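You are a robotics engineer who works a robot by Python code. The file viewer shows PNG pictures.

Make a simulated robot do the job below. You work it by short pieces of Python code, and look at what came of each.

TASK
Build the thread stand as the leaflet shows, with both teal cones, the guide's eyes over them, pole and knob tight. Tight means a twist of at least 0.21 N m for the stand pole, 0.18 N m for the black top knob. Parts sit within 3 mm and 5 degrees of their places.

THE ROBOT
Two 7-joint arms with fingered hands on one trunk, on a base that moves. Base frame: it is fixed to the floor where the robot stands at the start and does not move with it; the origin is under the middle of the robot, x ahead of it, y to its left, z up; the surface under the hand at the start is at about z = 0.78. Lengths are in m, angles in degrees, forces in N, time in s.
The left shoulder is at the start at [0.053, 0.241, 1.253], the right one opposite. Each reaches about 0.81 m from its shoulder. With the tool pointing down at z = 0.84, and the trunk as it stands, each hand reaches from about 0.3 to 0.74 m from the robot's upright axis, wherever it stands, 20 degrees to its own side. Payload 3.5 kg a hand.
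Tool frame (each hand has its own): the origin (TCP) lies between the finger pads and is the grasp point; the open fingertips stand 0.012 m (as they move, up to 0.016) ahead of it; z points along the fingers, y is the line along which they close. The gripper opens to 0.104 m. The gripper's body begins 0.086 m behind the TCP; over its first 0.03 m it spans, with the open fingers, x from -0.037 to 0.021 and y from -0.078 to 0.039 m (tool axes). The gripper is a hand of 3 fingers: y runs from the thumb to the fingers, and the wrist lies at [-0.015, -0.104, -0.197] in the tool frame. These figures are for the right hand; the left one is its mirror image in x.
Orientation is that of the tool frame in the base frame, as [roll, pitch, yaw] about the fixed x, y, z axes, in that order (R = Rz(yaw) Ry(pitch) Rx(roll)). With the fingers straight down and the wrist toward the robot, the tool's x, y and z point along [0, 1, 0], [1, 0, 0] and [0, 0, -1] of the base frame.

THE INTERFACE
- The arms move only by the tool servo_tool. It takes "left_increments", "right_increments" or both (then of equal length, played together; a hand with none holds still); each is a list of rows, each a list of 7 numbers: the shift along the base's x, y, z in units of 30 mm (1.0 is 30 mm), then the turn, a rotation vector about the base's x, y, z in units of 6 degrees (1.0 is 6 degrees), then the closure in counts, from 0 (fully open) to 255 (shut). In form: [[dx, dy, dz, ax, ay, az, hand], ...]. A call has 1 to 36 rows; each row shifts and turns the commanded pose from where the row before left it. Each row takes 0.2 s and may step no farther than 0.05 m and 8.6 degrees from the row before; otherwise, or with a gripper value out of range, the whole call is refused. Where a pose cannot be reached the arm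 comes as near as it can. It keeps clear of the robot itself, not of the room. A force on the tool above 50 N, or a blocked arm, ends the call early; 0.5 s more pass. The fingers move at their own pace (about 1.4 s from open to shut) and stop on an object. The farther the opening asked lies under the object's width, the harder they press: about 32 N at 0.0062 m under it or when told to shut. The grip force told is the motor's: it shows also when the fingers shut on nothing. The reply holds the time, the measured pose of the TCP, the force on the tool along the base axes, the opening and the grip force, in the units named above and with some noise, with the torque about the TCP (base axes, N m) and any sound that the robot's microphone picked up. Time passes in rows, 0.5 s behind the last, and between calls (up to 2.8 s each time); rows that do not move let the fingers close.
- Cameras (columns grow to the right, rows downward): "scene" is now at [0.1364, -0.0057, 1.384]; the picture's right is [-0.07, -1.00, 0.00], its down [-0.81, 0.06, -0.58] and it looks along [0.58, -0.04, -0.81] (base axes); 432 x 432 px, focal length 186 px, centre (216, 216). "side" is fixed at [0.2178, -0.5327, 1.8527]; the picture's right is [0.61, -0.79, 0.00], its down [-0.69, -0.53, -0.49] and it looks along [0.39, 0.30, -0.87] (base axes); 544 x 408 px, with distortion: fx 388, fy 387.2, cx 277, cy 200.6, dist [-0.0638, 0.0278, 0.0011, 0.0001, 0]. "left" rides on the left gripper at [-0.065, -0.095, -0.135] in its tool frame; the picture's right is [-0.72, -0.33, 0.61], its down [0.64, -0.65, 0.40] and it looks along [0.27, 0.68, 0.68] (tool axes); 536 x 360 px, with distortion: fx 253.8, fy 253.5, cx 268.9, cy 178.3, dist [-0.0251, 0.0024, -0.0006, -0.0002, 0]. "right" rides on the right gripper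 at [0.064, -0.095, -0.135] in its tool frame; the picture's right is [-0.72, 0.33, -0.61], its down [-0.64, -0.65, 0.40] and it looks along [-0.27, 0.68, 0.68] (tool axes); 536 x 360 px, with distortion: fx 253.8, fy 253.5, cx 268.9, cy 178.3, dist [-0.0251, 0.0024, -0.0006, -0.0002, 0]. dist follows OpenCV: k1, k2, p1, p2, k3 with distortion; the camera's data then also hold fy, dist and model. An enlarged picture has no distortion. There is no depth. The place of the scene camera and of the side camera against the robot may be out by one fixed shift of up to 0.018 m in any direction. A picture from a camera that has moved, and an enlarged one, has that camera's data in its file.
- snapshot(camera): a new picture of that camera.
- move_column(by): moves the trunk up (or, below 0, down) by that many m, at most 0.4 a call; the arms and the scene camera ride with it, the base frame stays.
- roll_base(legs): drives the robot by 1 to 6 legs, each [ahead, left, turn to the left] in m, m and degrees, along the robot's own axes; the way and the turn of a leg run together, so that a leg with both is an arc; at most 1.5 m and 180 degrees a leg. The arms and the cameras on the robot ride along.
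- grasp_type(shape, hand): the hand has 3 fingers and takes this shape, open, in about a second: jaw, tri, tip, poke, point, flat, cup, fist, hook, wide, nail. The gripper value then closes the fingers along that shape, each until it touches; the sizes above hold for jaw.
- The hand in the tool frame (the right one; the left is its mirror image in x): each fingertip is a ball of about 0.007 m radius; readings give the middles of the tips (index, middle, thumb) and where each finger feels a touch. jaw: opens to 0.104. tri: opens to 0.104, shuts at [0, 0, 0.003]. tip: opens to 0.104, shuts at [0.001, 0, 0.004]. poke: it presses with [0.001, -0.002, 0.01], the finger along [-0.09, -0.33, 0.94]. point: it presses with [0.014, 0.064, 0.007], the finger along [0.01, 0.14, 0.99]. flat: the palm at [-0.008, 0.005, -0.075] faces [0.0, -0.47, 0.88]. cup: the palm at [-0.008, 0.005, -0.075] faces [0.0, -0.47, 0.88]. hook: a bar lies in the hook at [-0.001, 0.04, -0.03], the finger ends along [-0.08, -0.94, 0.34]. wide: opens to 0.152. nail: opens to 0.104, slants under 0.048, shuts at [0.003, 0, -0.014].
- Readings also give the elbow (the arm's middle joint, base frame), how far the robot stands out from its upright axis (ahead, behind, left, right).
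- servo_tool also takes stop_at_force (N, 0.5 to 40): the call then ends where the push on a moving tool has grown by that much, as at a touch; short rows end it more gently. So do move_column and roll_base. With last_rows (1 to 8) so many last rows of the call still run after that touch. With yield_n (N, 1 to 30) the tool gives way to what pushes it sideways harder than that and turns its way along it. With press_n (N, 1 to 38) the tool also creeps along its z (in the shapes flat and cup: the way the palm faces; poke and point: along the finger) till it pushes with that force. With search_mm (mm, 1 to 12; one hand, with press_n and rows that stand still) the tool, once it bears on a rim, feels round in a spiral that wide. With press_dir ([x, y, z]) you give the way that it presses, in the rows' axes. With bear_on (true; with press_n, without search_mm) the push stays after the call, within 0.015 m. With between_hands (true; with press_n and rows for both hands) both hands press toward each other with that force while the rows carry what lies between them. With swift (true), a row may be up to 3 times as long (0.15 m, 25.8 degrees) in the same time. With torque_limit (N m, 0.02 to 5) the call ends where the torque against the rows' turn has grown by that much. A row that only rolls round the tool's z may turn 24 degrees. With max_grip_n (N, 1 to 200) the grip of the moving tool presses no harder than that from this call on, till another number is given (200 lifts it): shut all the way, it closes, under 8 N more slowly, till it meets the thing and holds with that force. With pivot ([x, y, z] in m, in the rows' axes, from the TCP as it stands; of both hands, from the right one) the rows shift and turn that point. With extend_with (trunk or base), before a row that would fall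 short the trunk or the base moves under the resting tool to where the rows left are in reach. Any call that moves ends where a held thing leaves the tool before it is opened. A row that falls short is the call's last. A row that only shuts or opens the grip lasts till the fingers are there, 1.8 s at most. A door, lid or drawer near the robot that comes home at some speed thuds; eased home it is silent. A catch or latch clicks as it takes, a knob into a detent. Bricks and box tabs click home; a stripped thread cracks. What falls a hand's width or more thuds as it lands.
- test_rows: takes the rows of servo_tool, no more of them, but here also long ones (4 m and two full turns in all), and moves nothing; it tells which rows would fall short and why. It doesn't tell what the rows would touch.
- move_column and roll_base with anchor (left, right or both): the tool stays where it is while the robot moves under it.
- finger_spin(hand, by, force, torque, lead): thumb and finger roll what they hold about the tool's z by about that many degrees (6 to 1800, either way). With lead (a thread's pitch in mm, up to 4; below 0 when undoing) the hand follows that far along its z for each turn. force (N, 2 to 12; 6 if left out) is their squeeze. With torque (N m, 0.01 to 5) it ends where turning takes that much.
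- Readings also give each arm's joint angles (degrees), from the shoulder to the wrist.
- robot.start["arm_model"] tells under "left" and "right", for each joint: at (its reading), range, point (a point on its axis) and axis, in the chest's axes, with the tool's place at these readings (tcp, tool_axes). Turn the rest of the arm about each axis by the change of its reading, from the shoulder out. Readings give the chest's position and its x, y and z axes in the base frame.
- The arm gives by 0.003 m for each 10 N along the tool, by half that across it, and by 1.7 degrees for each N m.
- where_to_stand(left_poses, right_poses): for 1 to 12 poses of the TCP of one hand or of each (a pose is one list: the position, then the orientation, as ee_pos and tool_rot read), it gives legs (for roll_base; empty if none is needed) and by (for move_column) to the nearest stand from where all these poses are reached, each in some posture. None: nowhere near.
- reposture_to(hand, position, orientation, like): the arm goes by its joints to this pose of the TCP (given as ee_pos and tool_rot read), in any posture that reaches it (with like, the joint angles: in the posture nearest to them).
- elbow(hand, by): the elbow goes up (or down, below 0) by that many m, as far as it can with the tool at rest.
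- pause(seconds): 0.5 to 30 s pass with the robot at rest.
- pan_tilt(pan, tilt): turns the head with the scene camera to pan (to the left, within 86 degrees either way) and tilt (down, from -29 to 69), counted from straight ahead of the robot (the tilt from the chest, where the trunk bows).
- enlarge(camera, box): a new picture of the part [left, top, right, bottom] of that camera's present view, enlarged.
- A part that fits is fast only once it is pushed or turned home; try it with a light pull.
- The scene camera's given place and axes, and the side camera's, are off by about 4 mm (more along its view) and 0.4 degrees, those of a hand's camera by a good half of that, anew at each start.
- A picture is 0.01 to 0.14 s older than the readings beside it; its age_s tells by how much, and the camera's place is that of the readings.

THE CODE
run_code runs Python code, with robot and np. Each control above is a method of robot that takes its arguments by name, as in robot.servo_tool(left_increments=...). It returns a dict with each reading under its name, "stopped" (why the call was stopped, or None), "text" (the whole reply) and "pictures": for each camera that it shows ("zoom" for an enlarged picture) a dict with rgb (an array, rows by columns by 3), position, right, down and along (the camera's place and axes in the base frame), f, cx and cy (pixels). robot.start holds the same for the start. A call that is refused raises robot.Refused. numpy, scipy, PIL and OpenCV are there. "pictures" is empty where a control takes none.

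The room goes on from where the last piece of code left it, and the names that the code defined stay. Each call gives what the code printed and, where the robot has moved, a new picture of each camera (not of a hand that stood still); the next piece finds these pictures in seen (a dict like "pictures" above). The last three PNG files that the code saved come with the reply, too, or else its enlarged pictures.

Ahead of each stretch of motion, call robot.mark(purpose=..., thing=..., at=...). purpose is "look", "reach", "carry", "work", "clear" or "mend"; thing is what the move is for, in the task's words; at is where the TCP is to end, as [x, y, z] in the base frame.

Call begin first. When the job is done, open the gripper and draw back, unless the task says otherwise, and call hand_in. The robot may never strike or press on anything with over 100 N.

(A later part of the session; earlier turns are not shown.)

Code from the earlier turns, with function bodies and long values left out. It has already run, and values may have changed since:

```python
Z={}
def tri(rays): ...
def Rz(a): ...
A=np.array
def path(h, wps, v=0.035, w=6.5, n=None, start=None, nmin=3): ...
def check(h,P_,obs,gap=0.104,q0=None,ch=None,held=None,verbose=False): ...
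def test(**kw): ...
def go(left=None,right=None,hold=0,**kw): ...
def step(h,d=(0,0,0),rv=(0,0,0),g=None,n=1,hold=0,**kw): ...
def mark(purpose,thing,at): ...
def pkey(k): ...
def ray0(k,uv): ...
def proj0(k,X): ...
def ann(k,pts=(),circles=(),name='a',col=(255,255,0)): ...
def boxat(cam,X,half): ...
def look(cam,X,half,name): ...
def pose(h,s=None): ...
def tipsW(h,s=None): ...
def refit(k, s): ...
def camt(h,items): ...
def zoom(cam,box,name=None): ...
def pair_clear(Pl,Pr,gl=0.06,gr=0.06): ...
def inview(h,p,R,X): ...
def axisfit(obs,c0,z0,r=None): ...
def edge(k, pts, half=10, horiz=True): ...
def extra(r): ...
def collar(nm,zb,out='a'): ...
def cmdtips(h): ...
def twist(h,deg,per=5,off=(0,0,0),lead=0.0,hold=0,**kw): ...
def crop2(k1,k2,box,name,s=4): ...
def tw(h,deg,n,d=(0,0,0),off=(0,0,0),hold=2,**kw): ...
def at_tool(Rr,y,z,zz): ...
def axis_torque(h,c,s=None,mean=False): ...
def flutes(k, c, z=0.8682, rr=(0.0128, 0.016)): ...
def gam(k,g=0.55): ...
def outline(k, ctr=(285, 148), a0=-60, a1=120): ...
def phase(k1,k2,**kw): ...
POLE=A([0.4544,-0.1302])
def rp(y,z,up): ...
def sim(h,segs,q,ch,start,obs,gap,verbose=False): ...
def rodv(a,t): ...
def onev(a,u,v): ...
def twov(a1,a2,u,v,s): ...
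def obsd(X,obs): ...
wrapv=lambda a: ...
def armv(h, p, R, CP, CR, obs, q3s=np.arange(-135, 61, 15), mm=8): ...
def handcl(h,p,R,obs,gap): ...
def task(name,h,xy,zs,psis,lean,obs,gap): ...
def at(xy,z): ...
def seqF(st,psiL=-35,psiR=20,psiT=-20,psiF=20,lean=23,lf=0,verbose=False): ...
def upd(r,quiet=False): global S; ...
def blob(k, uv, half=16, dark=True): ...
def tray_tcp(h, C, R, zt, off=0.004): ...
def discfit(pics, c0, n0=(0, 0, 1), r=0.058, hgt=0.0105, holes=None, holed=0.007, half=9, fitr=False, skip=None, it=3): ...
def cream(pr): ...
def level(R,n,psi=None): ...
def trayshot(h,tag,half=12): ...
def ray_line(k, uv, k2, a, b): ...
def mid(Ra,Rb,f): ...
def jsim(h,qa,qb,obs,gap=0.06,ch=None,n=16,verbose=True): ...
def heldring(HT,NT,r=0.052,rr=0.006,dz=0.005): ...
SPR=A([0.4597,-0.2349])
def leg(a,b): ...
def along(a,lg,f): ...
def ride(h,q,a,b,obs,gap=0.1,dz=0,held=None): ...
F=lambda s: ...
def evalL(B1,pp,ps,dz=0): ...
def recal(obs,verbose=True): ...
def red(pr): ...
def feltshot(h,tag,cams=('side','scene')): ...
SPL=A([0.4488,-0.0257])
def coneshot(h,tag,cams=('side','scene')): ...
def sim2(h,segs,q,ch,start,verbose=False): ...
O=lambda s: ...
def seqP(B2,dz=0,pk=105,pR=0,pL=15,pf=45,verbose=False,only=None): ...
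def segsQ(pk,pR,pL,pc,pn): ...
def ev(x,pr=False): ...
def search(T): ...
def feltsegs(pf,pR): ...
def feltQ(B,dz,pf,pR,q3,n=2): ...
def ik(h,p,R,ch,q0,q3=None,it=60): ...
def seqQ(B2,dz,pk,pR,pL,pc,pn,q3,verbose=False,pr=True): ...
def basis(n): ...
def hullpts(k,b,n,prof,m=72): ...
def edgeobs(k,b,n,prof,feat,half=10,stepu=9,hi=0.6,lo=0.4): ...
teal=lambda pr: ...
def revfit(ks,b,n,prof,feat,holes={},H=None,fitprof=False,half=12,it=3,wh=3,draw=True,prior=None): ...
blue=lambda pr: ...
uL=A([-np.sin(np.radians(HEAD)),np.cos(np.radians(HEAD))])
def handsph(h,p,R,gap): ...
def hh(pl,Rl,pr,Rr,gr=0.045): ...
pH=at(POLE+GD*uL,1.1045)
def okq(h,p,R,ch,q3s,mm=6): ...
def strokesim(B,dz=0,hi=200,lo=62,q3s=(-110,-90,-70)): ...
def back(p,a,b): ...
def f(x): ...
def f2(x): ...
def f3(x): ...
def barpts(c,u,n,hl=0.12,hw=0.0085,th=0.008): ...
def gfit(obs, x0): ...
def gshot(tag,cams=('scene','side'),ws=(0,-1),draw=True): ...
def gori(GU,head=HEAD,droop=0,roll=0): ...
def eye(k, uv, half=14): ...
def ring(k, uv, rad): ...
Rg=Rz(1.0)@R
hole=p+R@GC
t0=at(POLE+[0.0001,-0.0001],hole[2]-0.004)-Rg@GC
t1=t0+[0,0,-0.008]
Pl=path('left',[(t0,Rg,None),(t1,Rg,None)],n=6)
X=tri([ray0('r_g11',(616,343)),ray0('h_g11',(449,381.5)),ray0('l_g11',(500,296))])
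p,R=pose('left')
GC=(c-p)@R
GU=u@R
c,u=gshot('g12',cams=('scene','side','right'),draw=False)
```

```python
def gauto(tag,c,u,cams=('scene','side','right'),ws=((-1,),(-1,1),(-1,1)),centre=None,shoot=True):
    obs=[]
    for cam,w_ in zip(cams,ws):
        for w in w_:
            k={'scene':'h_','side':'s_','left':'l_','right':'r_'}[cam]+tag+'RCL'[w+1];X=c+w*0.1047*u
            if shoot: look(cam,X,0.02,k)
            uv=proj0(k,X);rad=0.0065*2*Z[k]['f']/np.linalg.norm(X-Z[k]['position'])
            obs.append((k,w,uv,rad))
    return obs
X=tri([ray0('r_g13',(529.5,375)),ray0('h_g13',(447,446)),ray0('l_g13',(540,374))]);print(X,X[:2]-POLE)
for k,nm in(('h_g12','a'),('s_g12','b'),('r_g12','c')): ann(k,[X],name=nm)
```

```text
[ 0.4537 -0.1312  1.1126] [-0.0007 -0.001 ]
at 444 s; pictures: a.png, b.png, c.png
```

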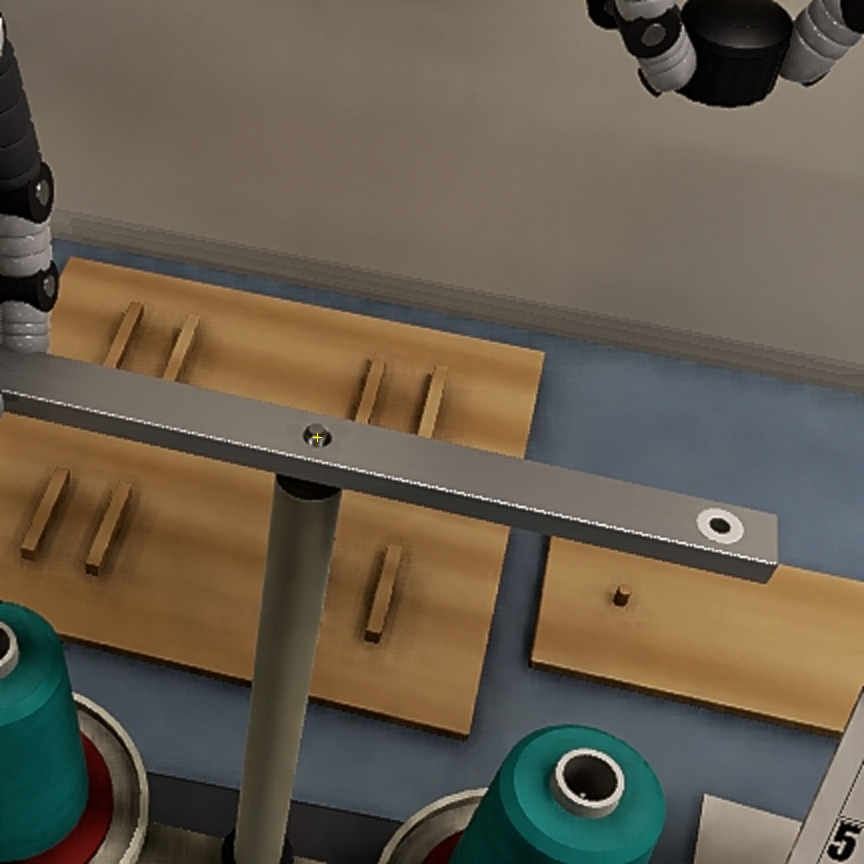

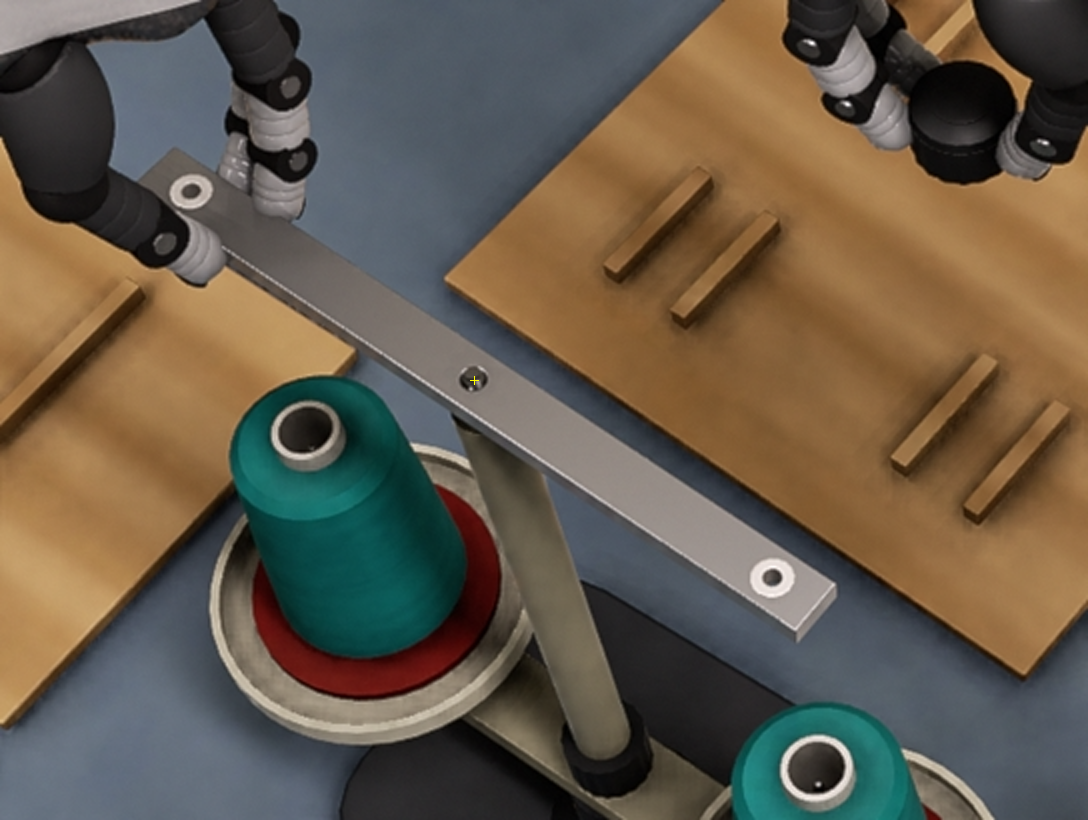

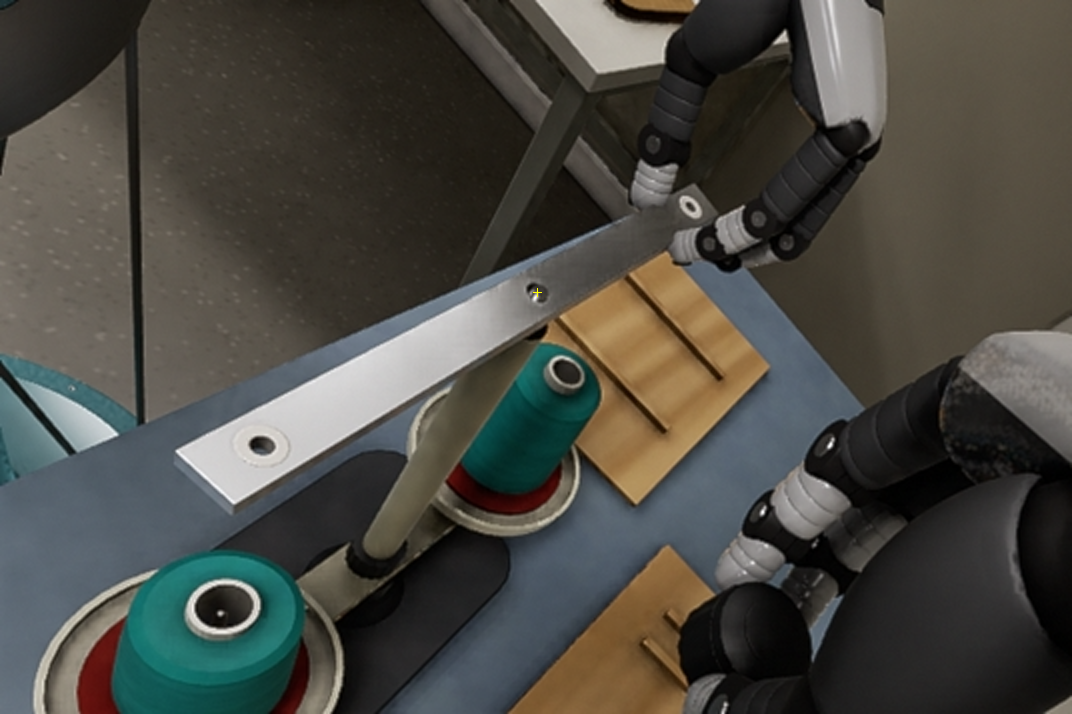

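```python
c,u=gfit([('h_g12',0,(317,437)),('h_g12',-1,(720,526)),('s_g12',0,(474,380)),('s_g12',-1,(772.5,578)),('s_g12',1,(191,191)),('r_g12',0,(537,293)),('r_g12',-1,(261.5,445.5)),('r_g12',1,(689.5,206.5))],X)
p,R=pose('left');GC=(c-p)@R;GU=u@R;print(GC,GU)
cLt=tri([ray0('s_g12',(307.5,430)),ray0('r_g12',(565.5,372))]);cRt=tri([ray0('s_g12',(818,767)),ray0('r_g12',(223,605)),ray0('h_g12',(590,776))])
print(cLt,cRt,'heading',np.degrees(np.arctan2(cRt[0]-cLt[0],cLt[1]-cRt[1])),'spindles',np.degrees(np.arctan2(SPR[0]-SPL[0],SPL[1]-SPR[1])))
# grip point of the bar must come to level height
gp=c+0.091*u;want=at(POLE+0.091*uL,1.1052);print(gp,want,want-gp)
```

```text
centre [ 0.4535 -0.1314  1.1129] heading 2.99 droop 2.57 res mm [ 0.3  0.1  0.1  0.3  0.   0.1  0.2  0.2  0.2  0.5  0.2 -0.4  0.4 -0.1  0.4  0. ]
[-0.0884  0.0003  0.0235] [ 0.9621 -0.0168 -0.272 ]
[ 0.4493 -0.0271  0.9781] [ 0.4601 -0.2355  0.9785] heading 2.957352217409839 spindles 2.9825992998921285
[ 0.4488 -0.0406  1.117 ] [ 0.4495 -0.0393  1.1052] [ 0.0007  0.0013 -0.0118]
at 444 s; pictures: none, as the robot has not moved
```

```python
HEAD=2.98;uL=A([-np.sin(np.radians(HEAD)),np.cos(np.radians(HEAD))]);u3=np.r_[uL,0]
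mark('carry','guide',pH)
p,R=pose('left')
r=go(left=path('left',[(p+[0.0005,0.0008,-0.0116],None,None)],n=5),stop_at_force=3)
c=at(POLE,1.105)
for cam,k in(('scene','h_g14'),('side','s_g14'),('right','r_g14')): look(cam,c-0.01*u3,0.125,k)
for k,nm in(('h_g14','a'),('s_g14','b'),('r_g14','c')): ann(k,[c,c-0.1047*u3,c+0.1047*u3],name=nm);print(k,[proj0(k,X).round(1).tolist() for X in(c,c-0.1047*u3,c+0.1047*u3)])
```

```text
left p [0.4503, -0.0387, 1.1056] rot [179.9, 13.2, 92.1] F [0.0, -1.1, -0.3] T [0.01, 0.03, 0.02] gap 0.0098 grip 30.1
   q [102.4, 32.0, -89.2, 124.4, 64.0, -69.5, 83.1] elbow [0.226, 0.2715, 1.2879] tips [[-0.0052, 0.0107, 0.0043], [0.0107, 0.0109, 0.0035], [-0.0001, -0.0147, 0.0018]] chest [0.0973, -0.187, 1.2552] t 445.1
  * left_touch : [[-0.0044, 0.0077, 0.004], [0.0109, 0.0071, 0.003], [-0.0003, -0.0117, 0.0029]]
  * right_touch : [[0.0069, 0.0128, 0.0028], [-0.0075, 0.014, 0.0034], [0.0, -0.0135, 0.0022]]
  * left joints allow a turn about the tool's z of : [220.0, -150.0]
h_g14 [[399.5, 427.4], [770.1, 498.9], [57.8, 361.5]]
s_g14 [[529.2, 395.8], [796.0, 567.2], [279.7, 235.4]]
r_g14 [[524.9, 301.3], [263.7, 444.5], [668.5, 222.6]]
at 445 s; pictures: scene, left, side, a.png, b.png, c.png
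```

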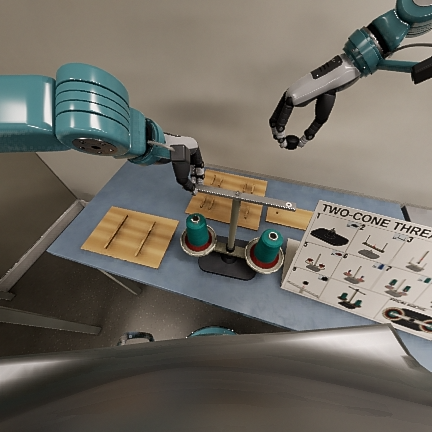

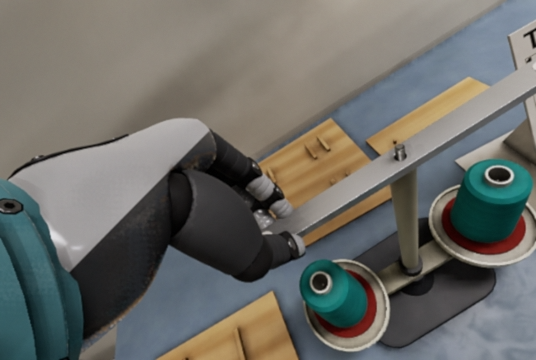

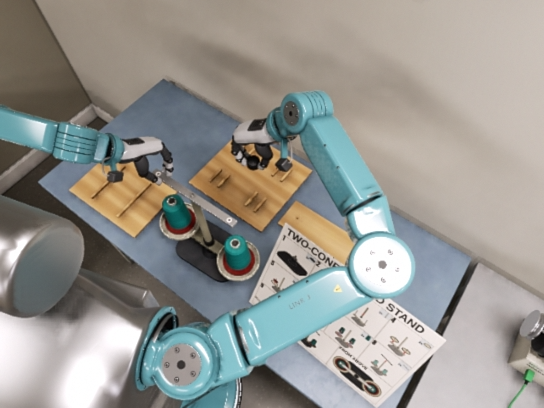

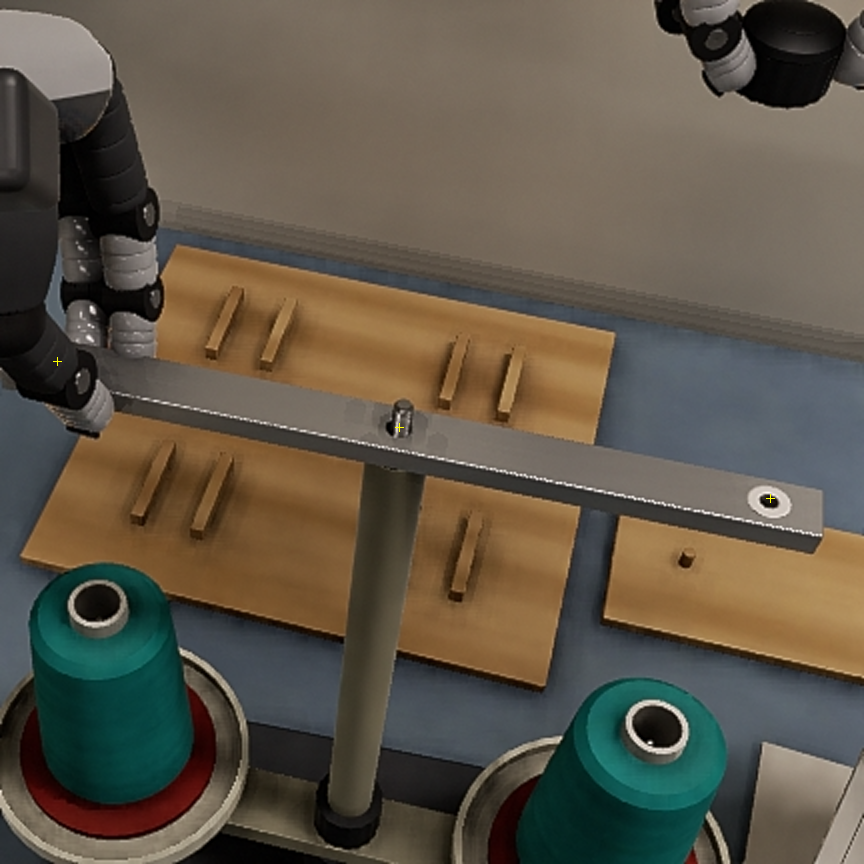

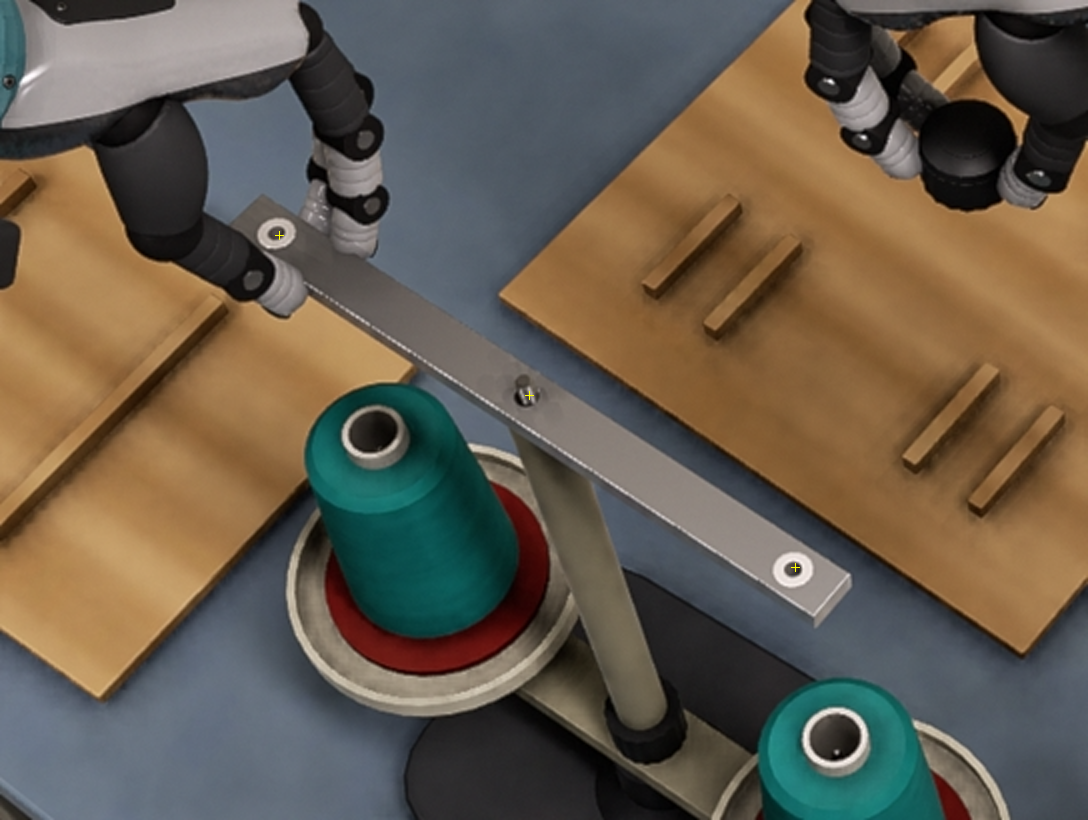

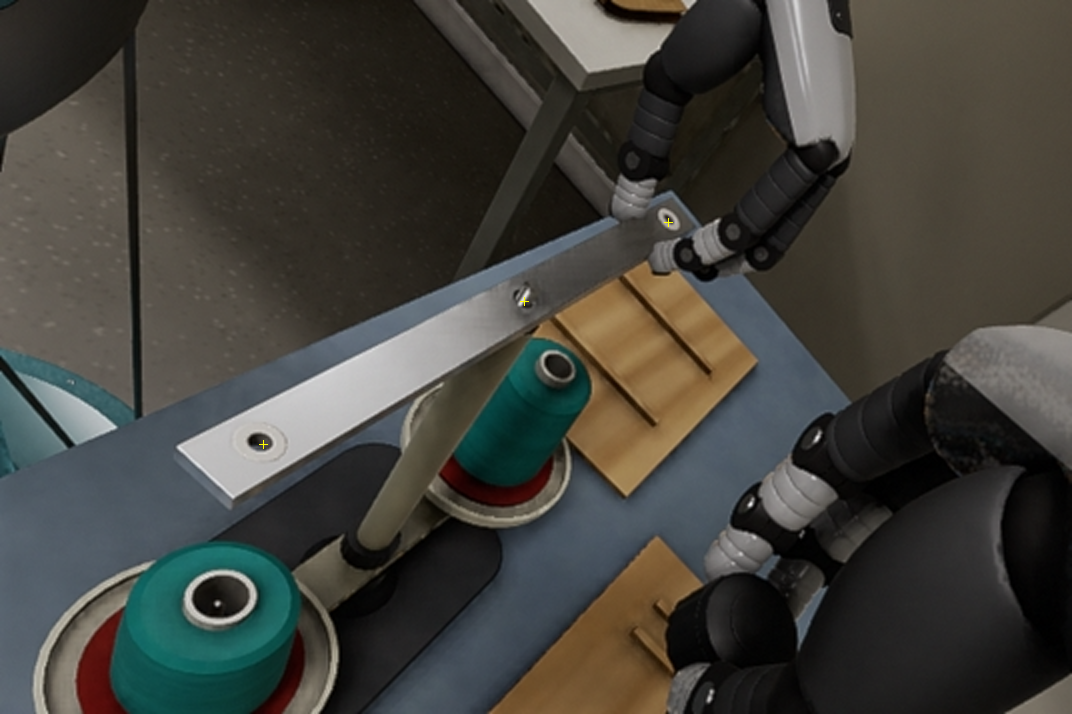

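```python
c,u=gfit([('h_g14',-1,(769,501)),('s_g14',-1,(793,569)),('s_g14',1,(276.5,234.5)),('r_g14',-1,(259.5,442)),('r_g14',1,(668.5,219.5))],c)
KP=[(0,0.0149),(0.0147,0.0151),(0.0177,0.0143),(0.0201,0.0088),(0.0207,0.002)]
dark=lambda pr:np.clip((62-pr.mean(1))/30,0,1)
p,R=pose('right');b=p+R@A([0,0.001,0.0135])
look('scene',b+[0,0,0.01],0.02,'h_n4');look('side',b+[0,0,0.01],0.025,'s_n4');look('right',b+[0,0,0.01],0.035,'r_n4');look('left',b+[0,0,0.01],0.035,'l_n4')
b,n,pf=revfit(['h_n4','s_n4','r_n4'],b,A([0,0,1.]),KP,dark,half=14)
print((b-p)@R,n@R)
```

```text
centre [ 0.4535 -0.1302  1.1057] heading 2.91 droop 0.37 res mm [ 0.2  0.2  0.2  0.3  0.1  0.1  0.4 -0.2  0.1 -0.1]
bottom [ 0.5764 -0.2105  1.157 ] top [ 0.5772 -0.2096  1.1777] tilt x,y [2.4 2.7] {'h_n4': 45, 's_n4': 45, 'r_n4': 58} med 1.18 
[-0.0004  0.0003  0.0127] [-0.0526  0.04   -0.9978]
at 445 s; pictures: a.png, b.png, c.png
```

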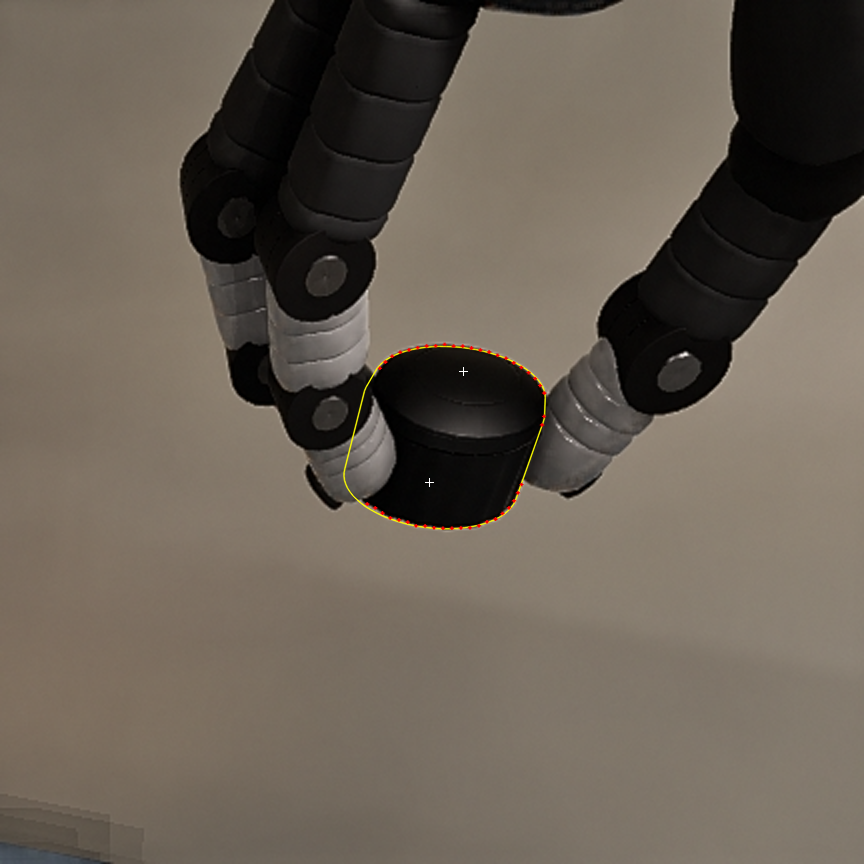

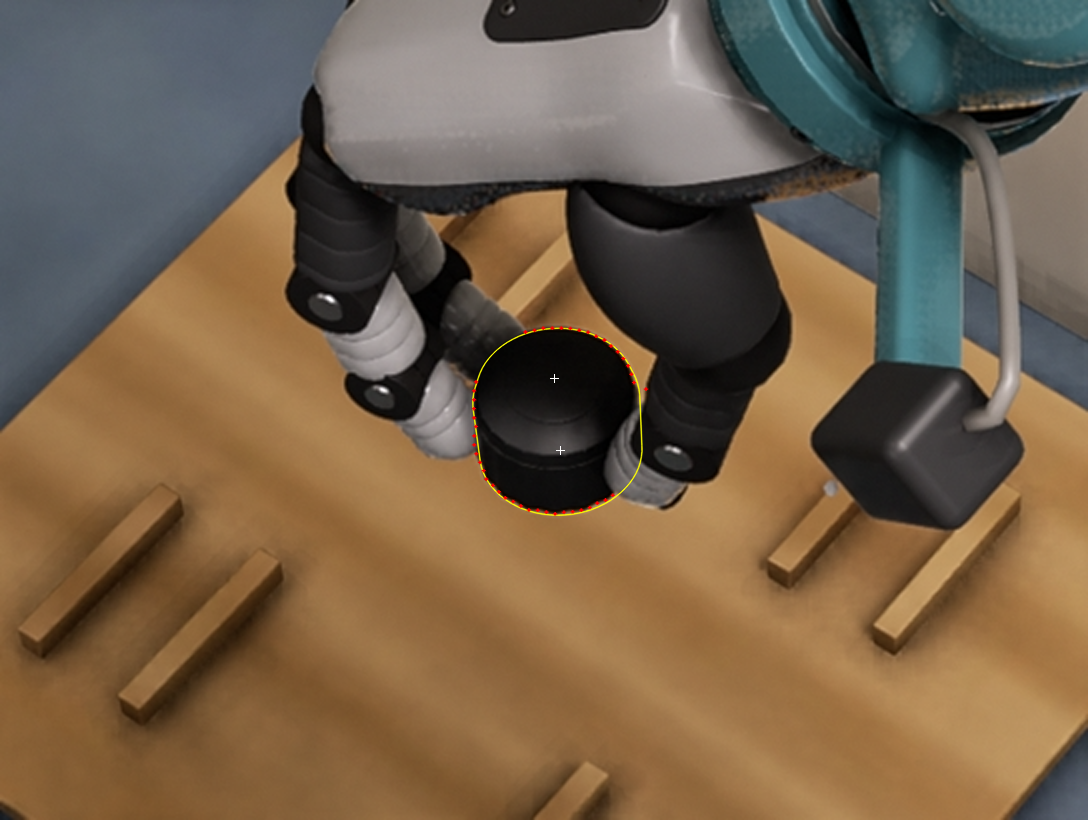

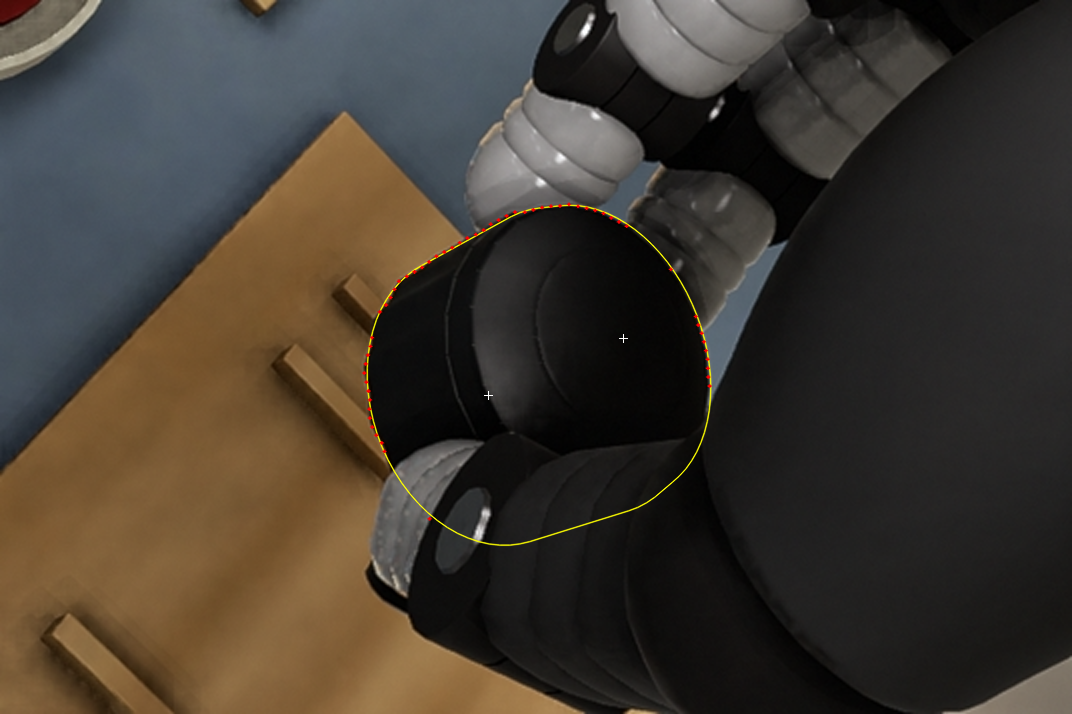

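```python
KB=(b-p)@R;KU=n@R
def kori(psi): return level(O(psi),O(psi)@KU,psi)
Rk=kori(112);tk=at(POLE,1.1145+0.007)-Rk@KB
Pr=path('right',[(at(POLE+[0.03,-0.02],1.158),Rk,None),(tk+[0,0,0.008],Rk,None),(tk,Rk,None)],v=0.022)
pl,Rl=pose('left');q=check('right',Pr,['guide','cR','pstud'],gap=0.03,held=[([0,0,-0.002],[0,0,-0.002],0.015)]);pair_clear([(pl,Rl,0)]*len(Pr),Pr,gl=0.017,gr=0.03);test(right=Pr)
mark('carry','black top knob',tk)
r=go(right=Pr)
def kshot(tag,cams=('scene','side','left','right'),draw=(0,1,2)):
    p,R=pose('right');b=p+R@KB;ks=[]
    for cam in cams:
        k={'scene':'h_','side':'s_','left':'l_','right':'r_'}[cam]+tag;look(cam,b+[0,0,0.006],0.03,k);ks.append(k)
    return ks,b,R@KU
ks,b,n=kshot('n5');print(b,b[:2]-POLE)
for k,nm in zip(ks,'abc'): ann(k,[b,at(POLE,1.1145),at(POLE,1.105)],[(b,0.015,n),(b+0.0147*n,0.0151,n)],name=nm)
```

```text
rows 10 min clearance ((0.005, 'pstud', 'held'), 9, True) ik fails [] end q [112.  48. -95. 118. 116. -54. -25.] elbow [ 0.482 -0.513  1.314]
between arms (0.034, 'th1', 'mid1') at row 9
every row is in reach
right p [0.4522, -0.1328, 1.1346] rot [177.7, 3.2, -158.1] F [-0.7, -1.3, -0.5] T [0.01, 0.02, -0.02] gap 0.0236 grip 12.3
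   q [110.3, 48.4, -93.6, 118.5, 114.9, -54.4, -24.8] elbow [0.4859, -0.5128, 1.3137] tips [[0.0083, 0.0175, 0.0035], [-0.0091, 0.0193, 0.0027], [0.0, -0.0194, 0.0022]] chest [0.0958, -0.1868, 1.2583] t 447.5
  * left_touch : [[-0.0051, 0.0078, 0.0032], [0.0115, 0.0068, 0.0028], [0.0006, -0.0106, 0.0024]]
  * right_touch : [[0.007, 0.013, 0.0033], [-0.008, 0.0136, 0.0032], [-0.0008, -0.0145, 0.0016]]
  * right joints allow a turn about the tool's z of : [210.0, -170.0]
[ 0.4534 -0.131   1.1225] [-0.001  -0.0008]
at 448 s; pictures: scene, right, side, a.png, b.png, c.png
```

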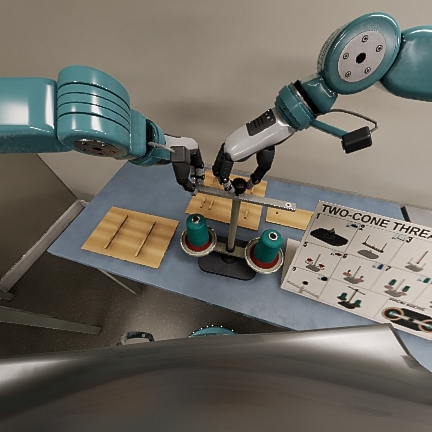

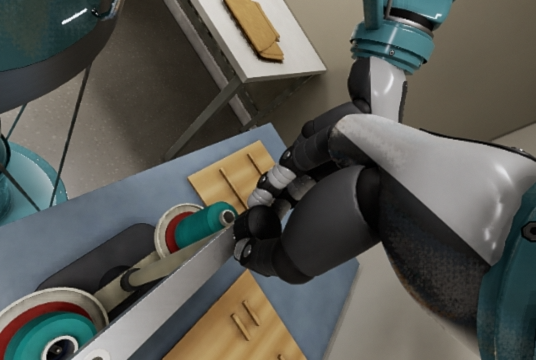

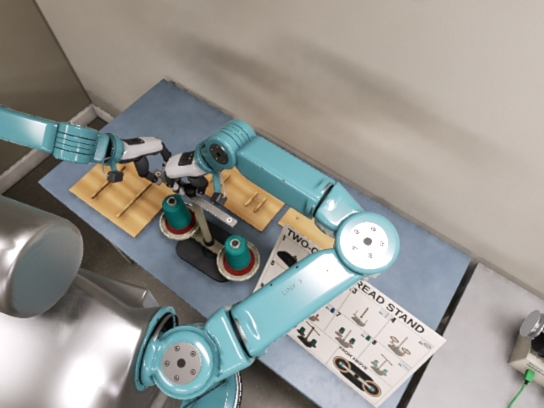

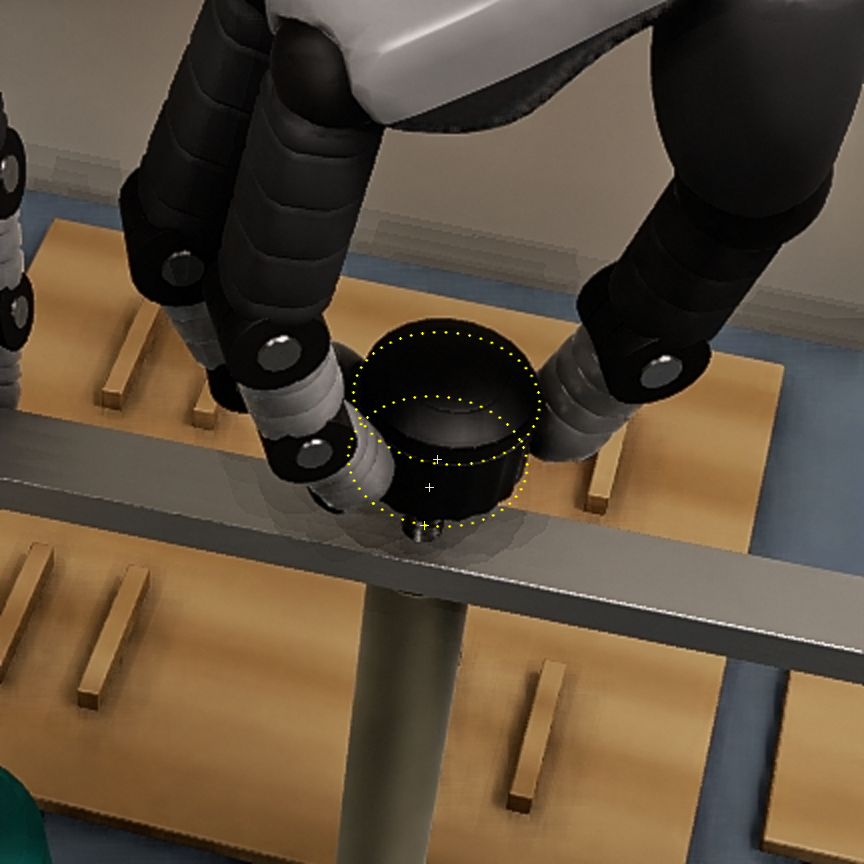

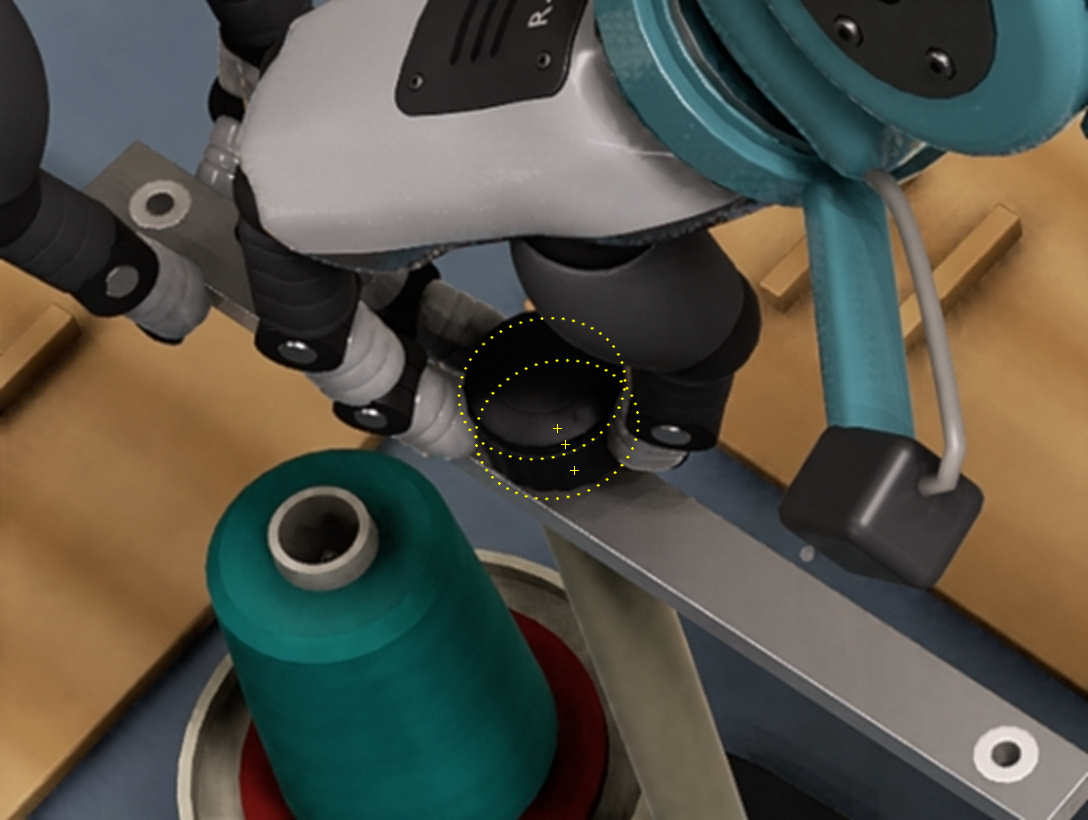

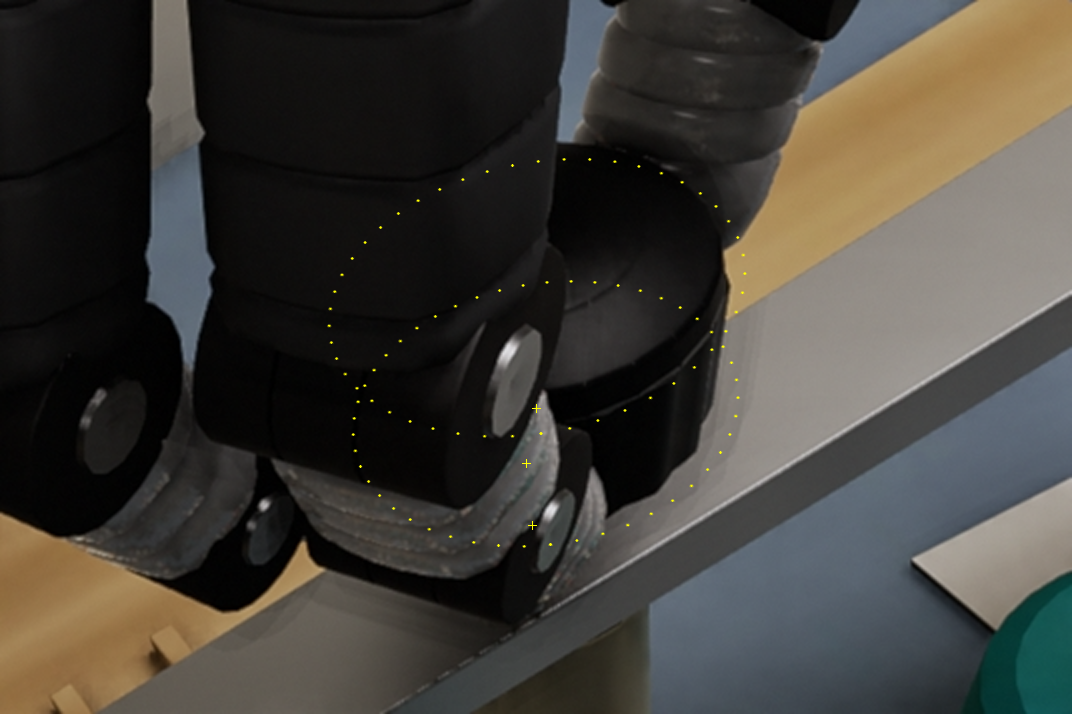

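```python
dark=lambda pr:np.clip((50-pr.mean(1))/25,0,1)
b,n,pf=revfit(['h_n5','l_n5','r_n5','s_n5'],b+[0.001,0.001,0.0005],n,KP,dark,half=22,it=4)
p,R=pose('right');print(b[:2]-POLE,(b-p)@R,n@R)
for k,pts in(('h_n5',[(360,640),(462,640)]),('s_n5',[(600,690),(712,690)]),('l_n5',[(650,690)])):
    for uv in edge(k,pts):
        o,d=ray0(k,uv);nn=np.cross(d,[0,0,1]);nn/=np.linalg.norm(nn);print(k,np.round(uv,1),nn.round(2),((o-at(POLE,1.07))@nn).round(4))
```

```text
bottom [ 0.4555 -0.1304  1.1218] top [ 0.4526 -0.1297  1.1423] tilt x,y [-8.  2.] {'h_n5': 46, 'l_n5': 43, 'r_n5': 50, 's_n5': 39} med 2.58 
[ 0.0011 -0.0002] [-0.0025  0.      0.0135] [ 0.06    0.1226 -0.9906]
h_n5 [360.5 640. ] [ 0.17 -0.98  0.  ] -0.0089
h_n5 [461.5 640. ] [ 0.11 -0.99  0.  ] 0.0096
s_n5 [603. 690.] [ 0.88 -0.48  0.  ] -0.0097
s_n5 [703.2 690. ] [ 0.86 -0.51  0.  ] 0.0094
l_n5 [649. 690.] [-0.59 -0.81  0.  ] 0.0093
at 448 s; pictures: a.png, b.png, c.png
```

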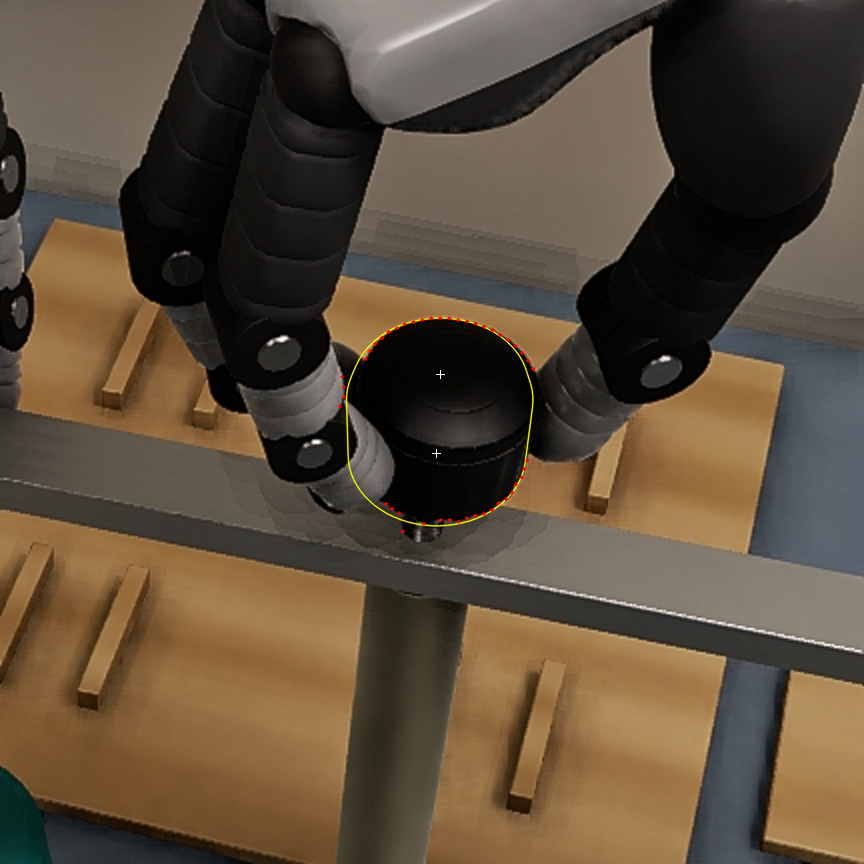

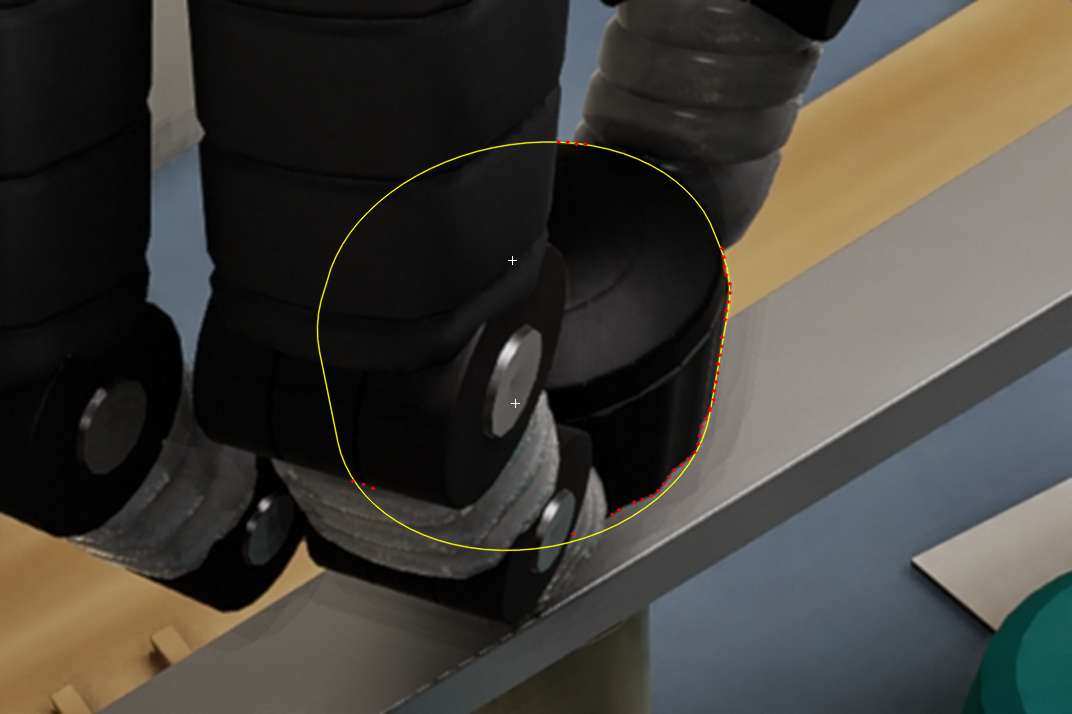

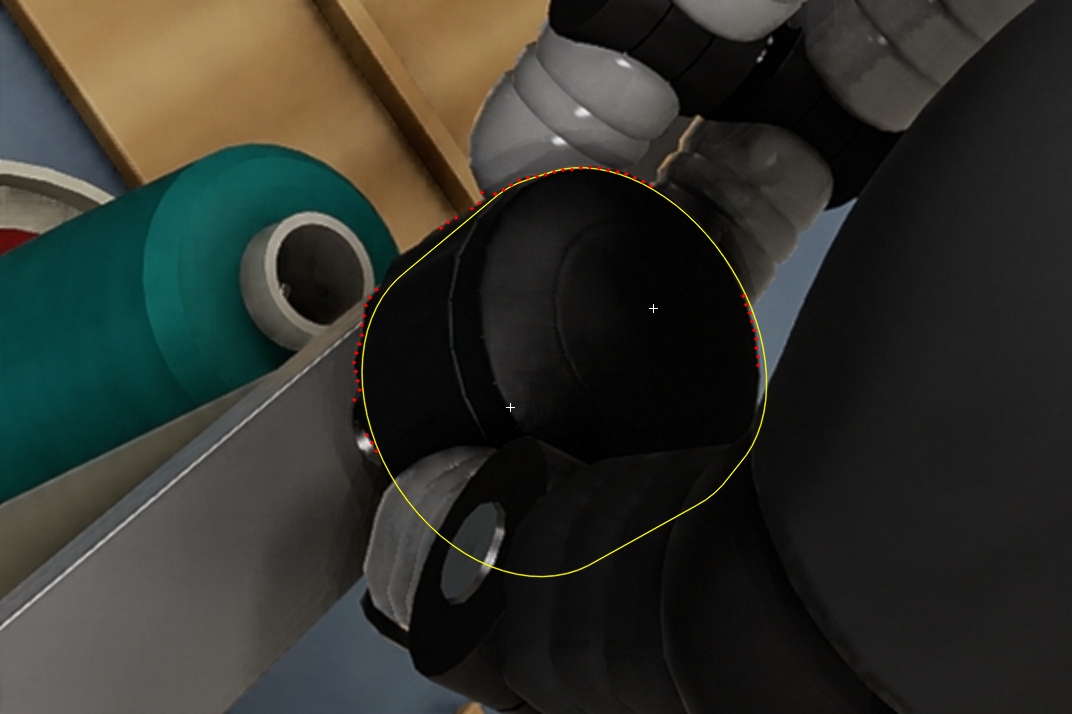

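```python
p,R=pose('right');b0=p+R@KB
def bright(k,name,pts=(),circles=(),g=0.45):
    o=Z[k]['rgb'];Z[k]['rgb']=np.clip((o.astype(float)/255)**g*330,0,255).astype(np.uint8)
    ann(k,pts,circles,name=name,col=(255,0,0));Z[k]['rgb']=o
look('right',b0+[0,0,0.01],0.02,'r_n6');look('scene',b0+[0,0,0.008],0.02,'h_n6');look('left',b0+[0,0,0.008],0.022,'l_n6')
for k,nm in(('r_n6','a'),('h_n6','b'),('l_n6','c')): bright(k,nm)
```

```text
at 448 s; pictures: a.png, b.png, c.png
```

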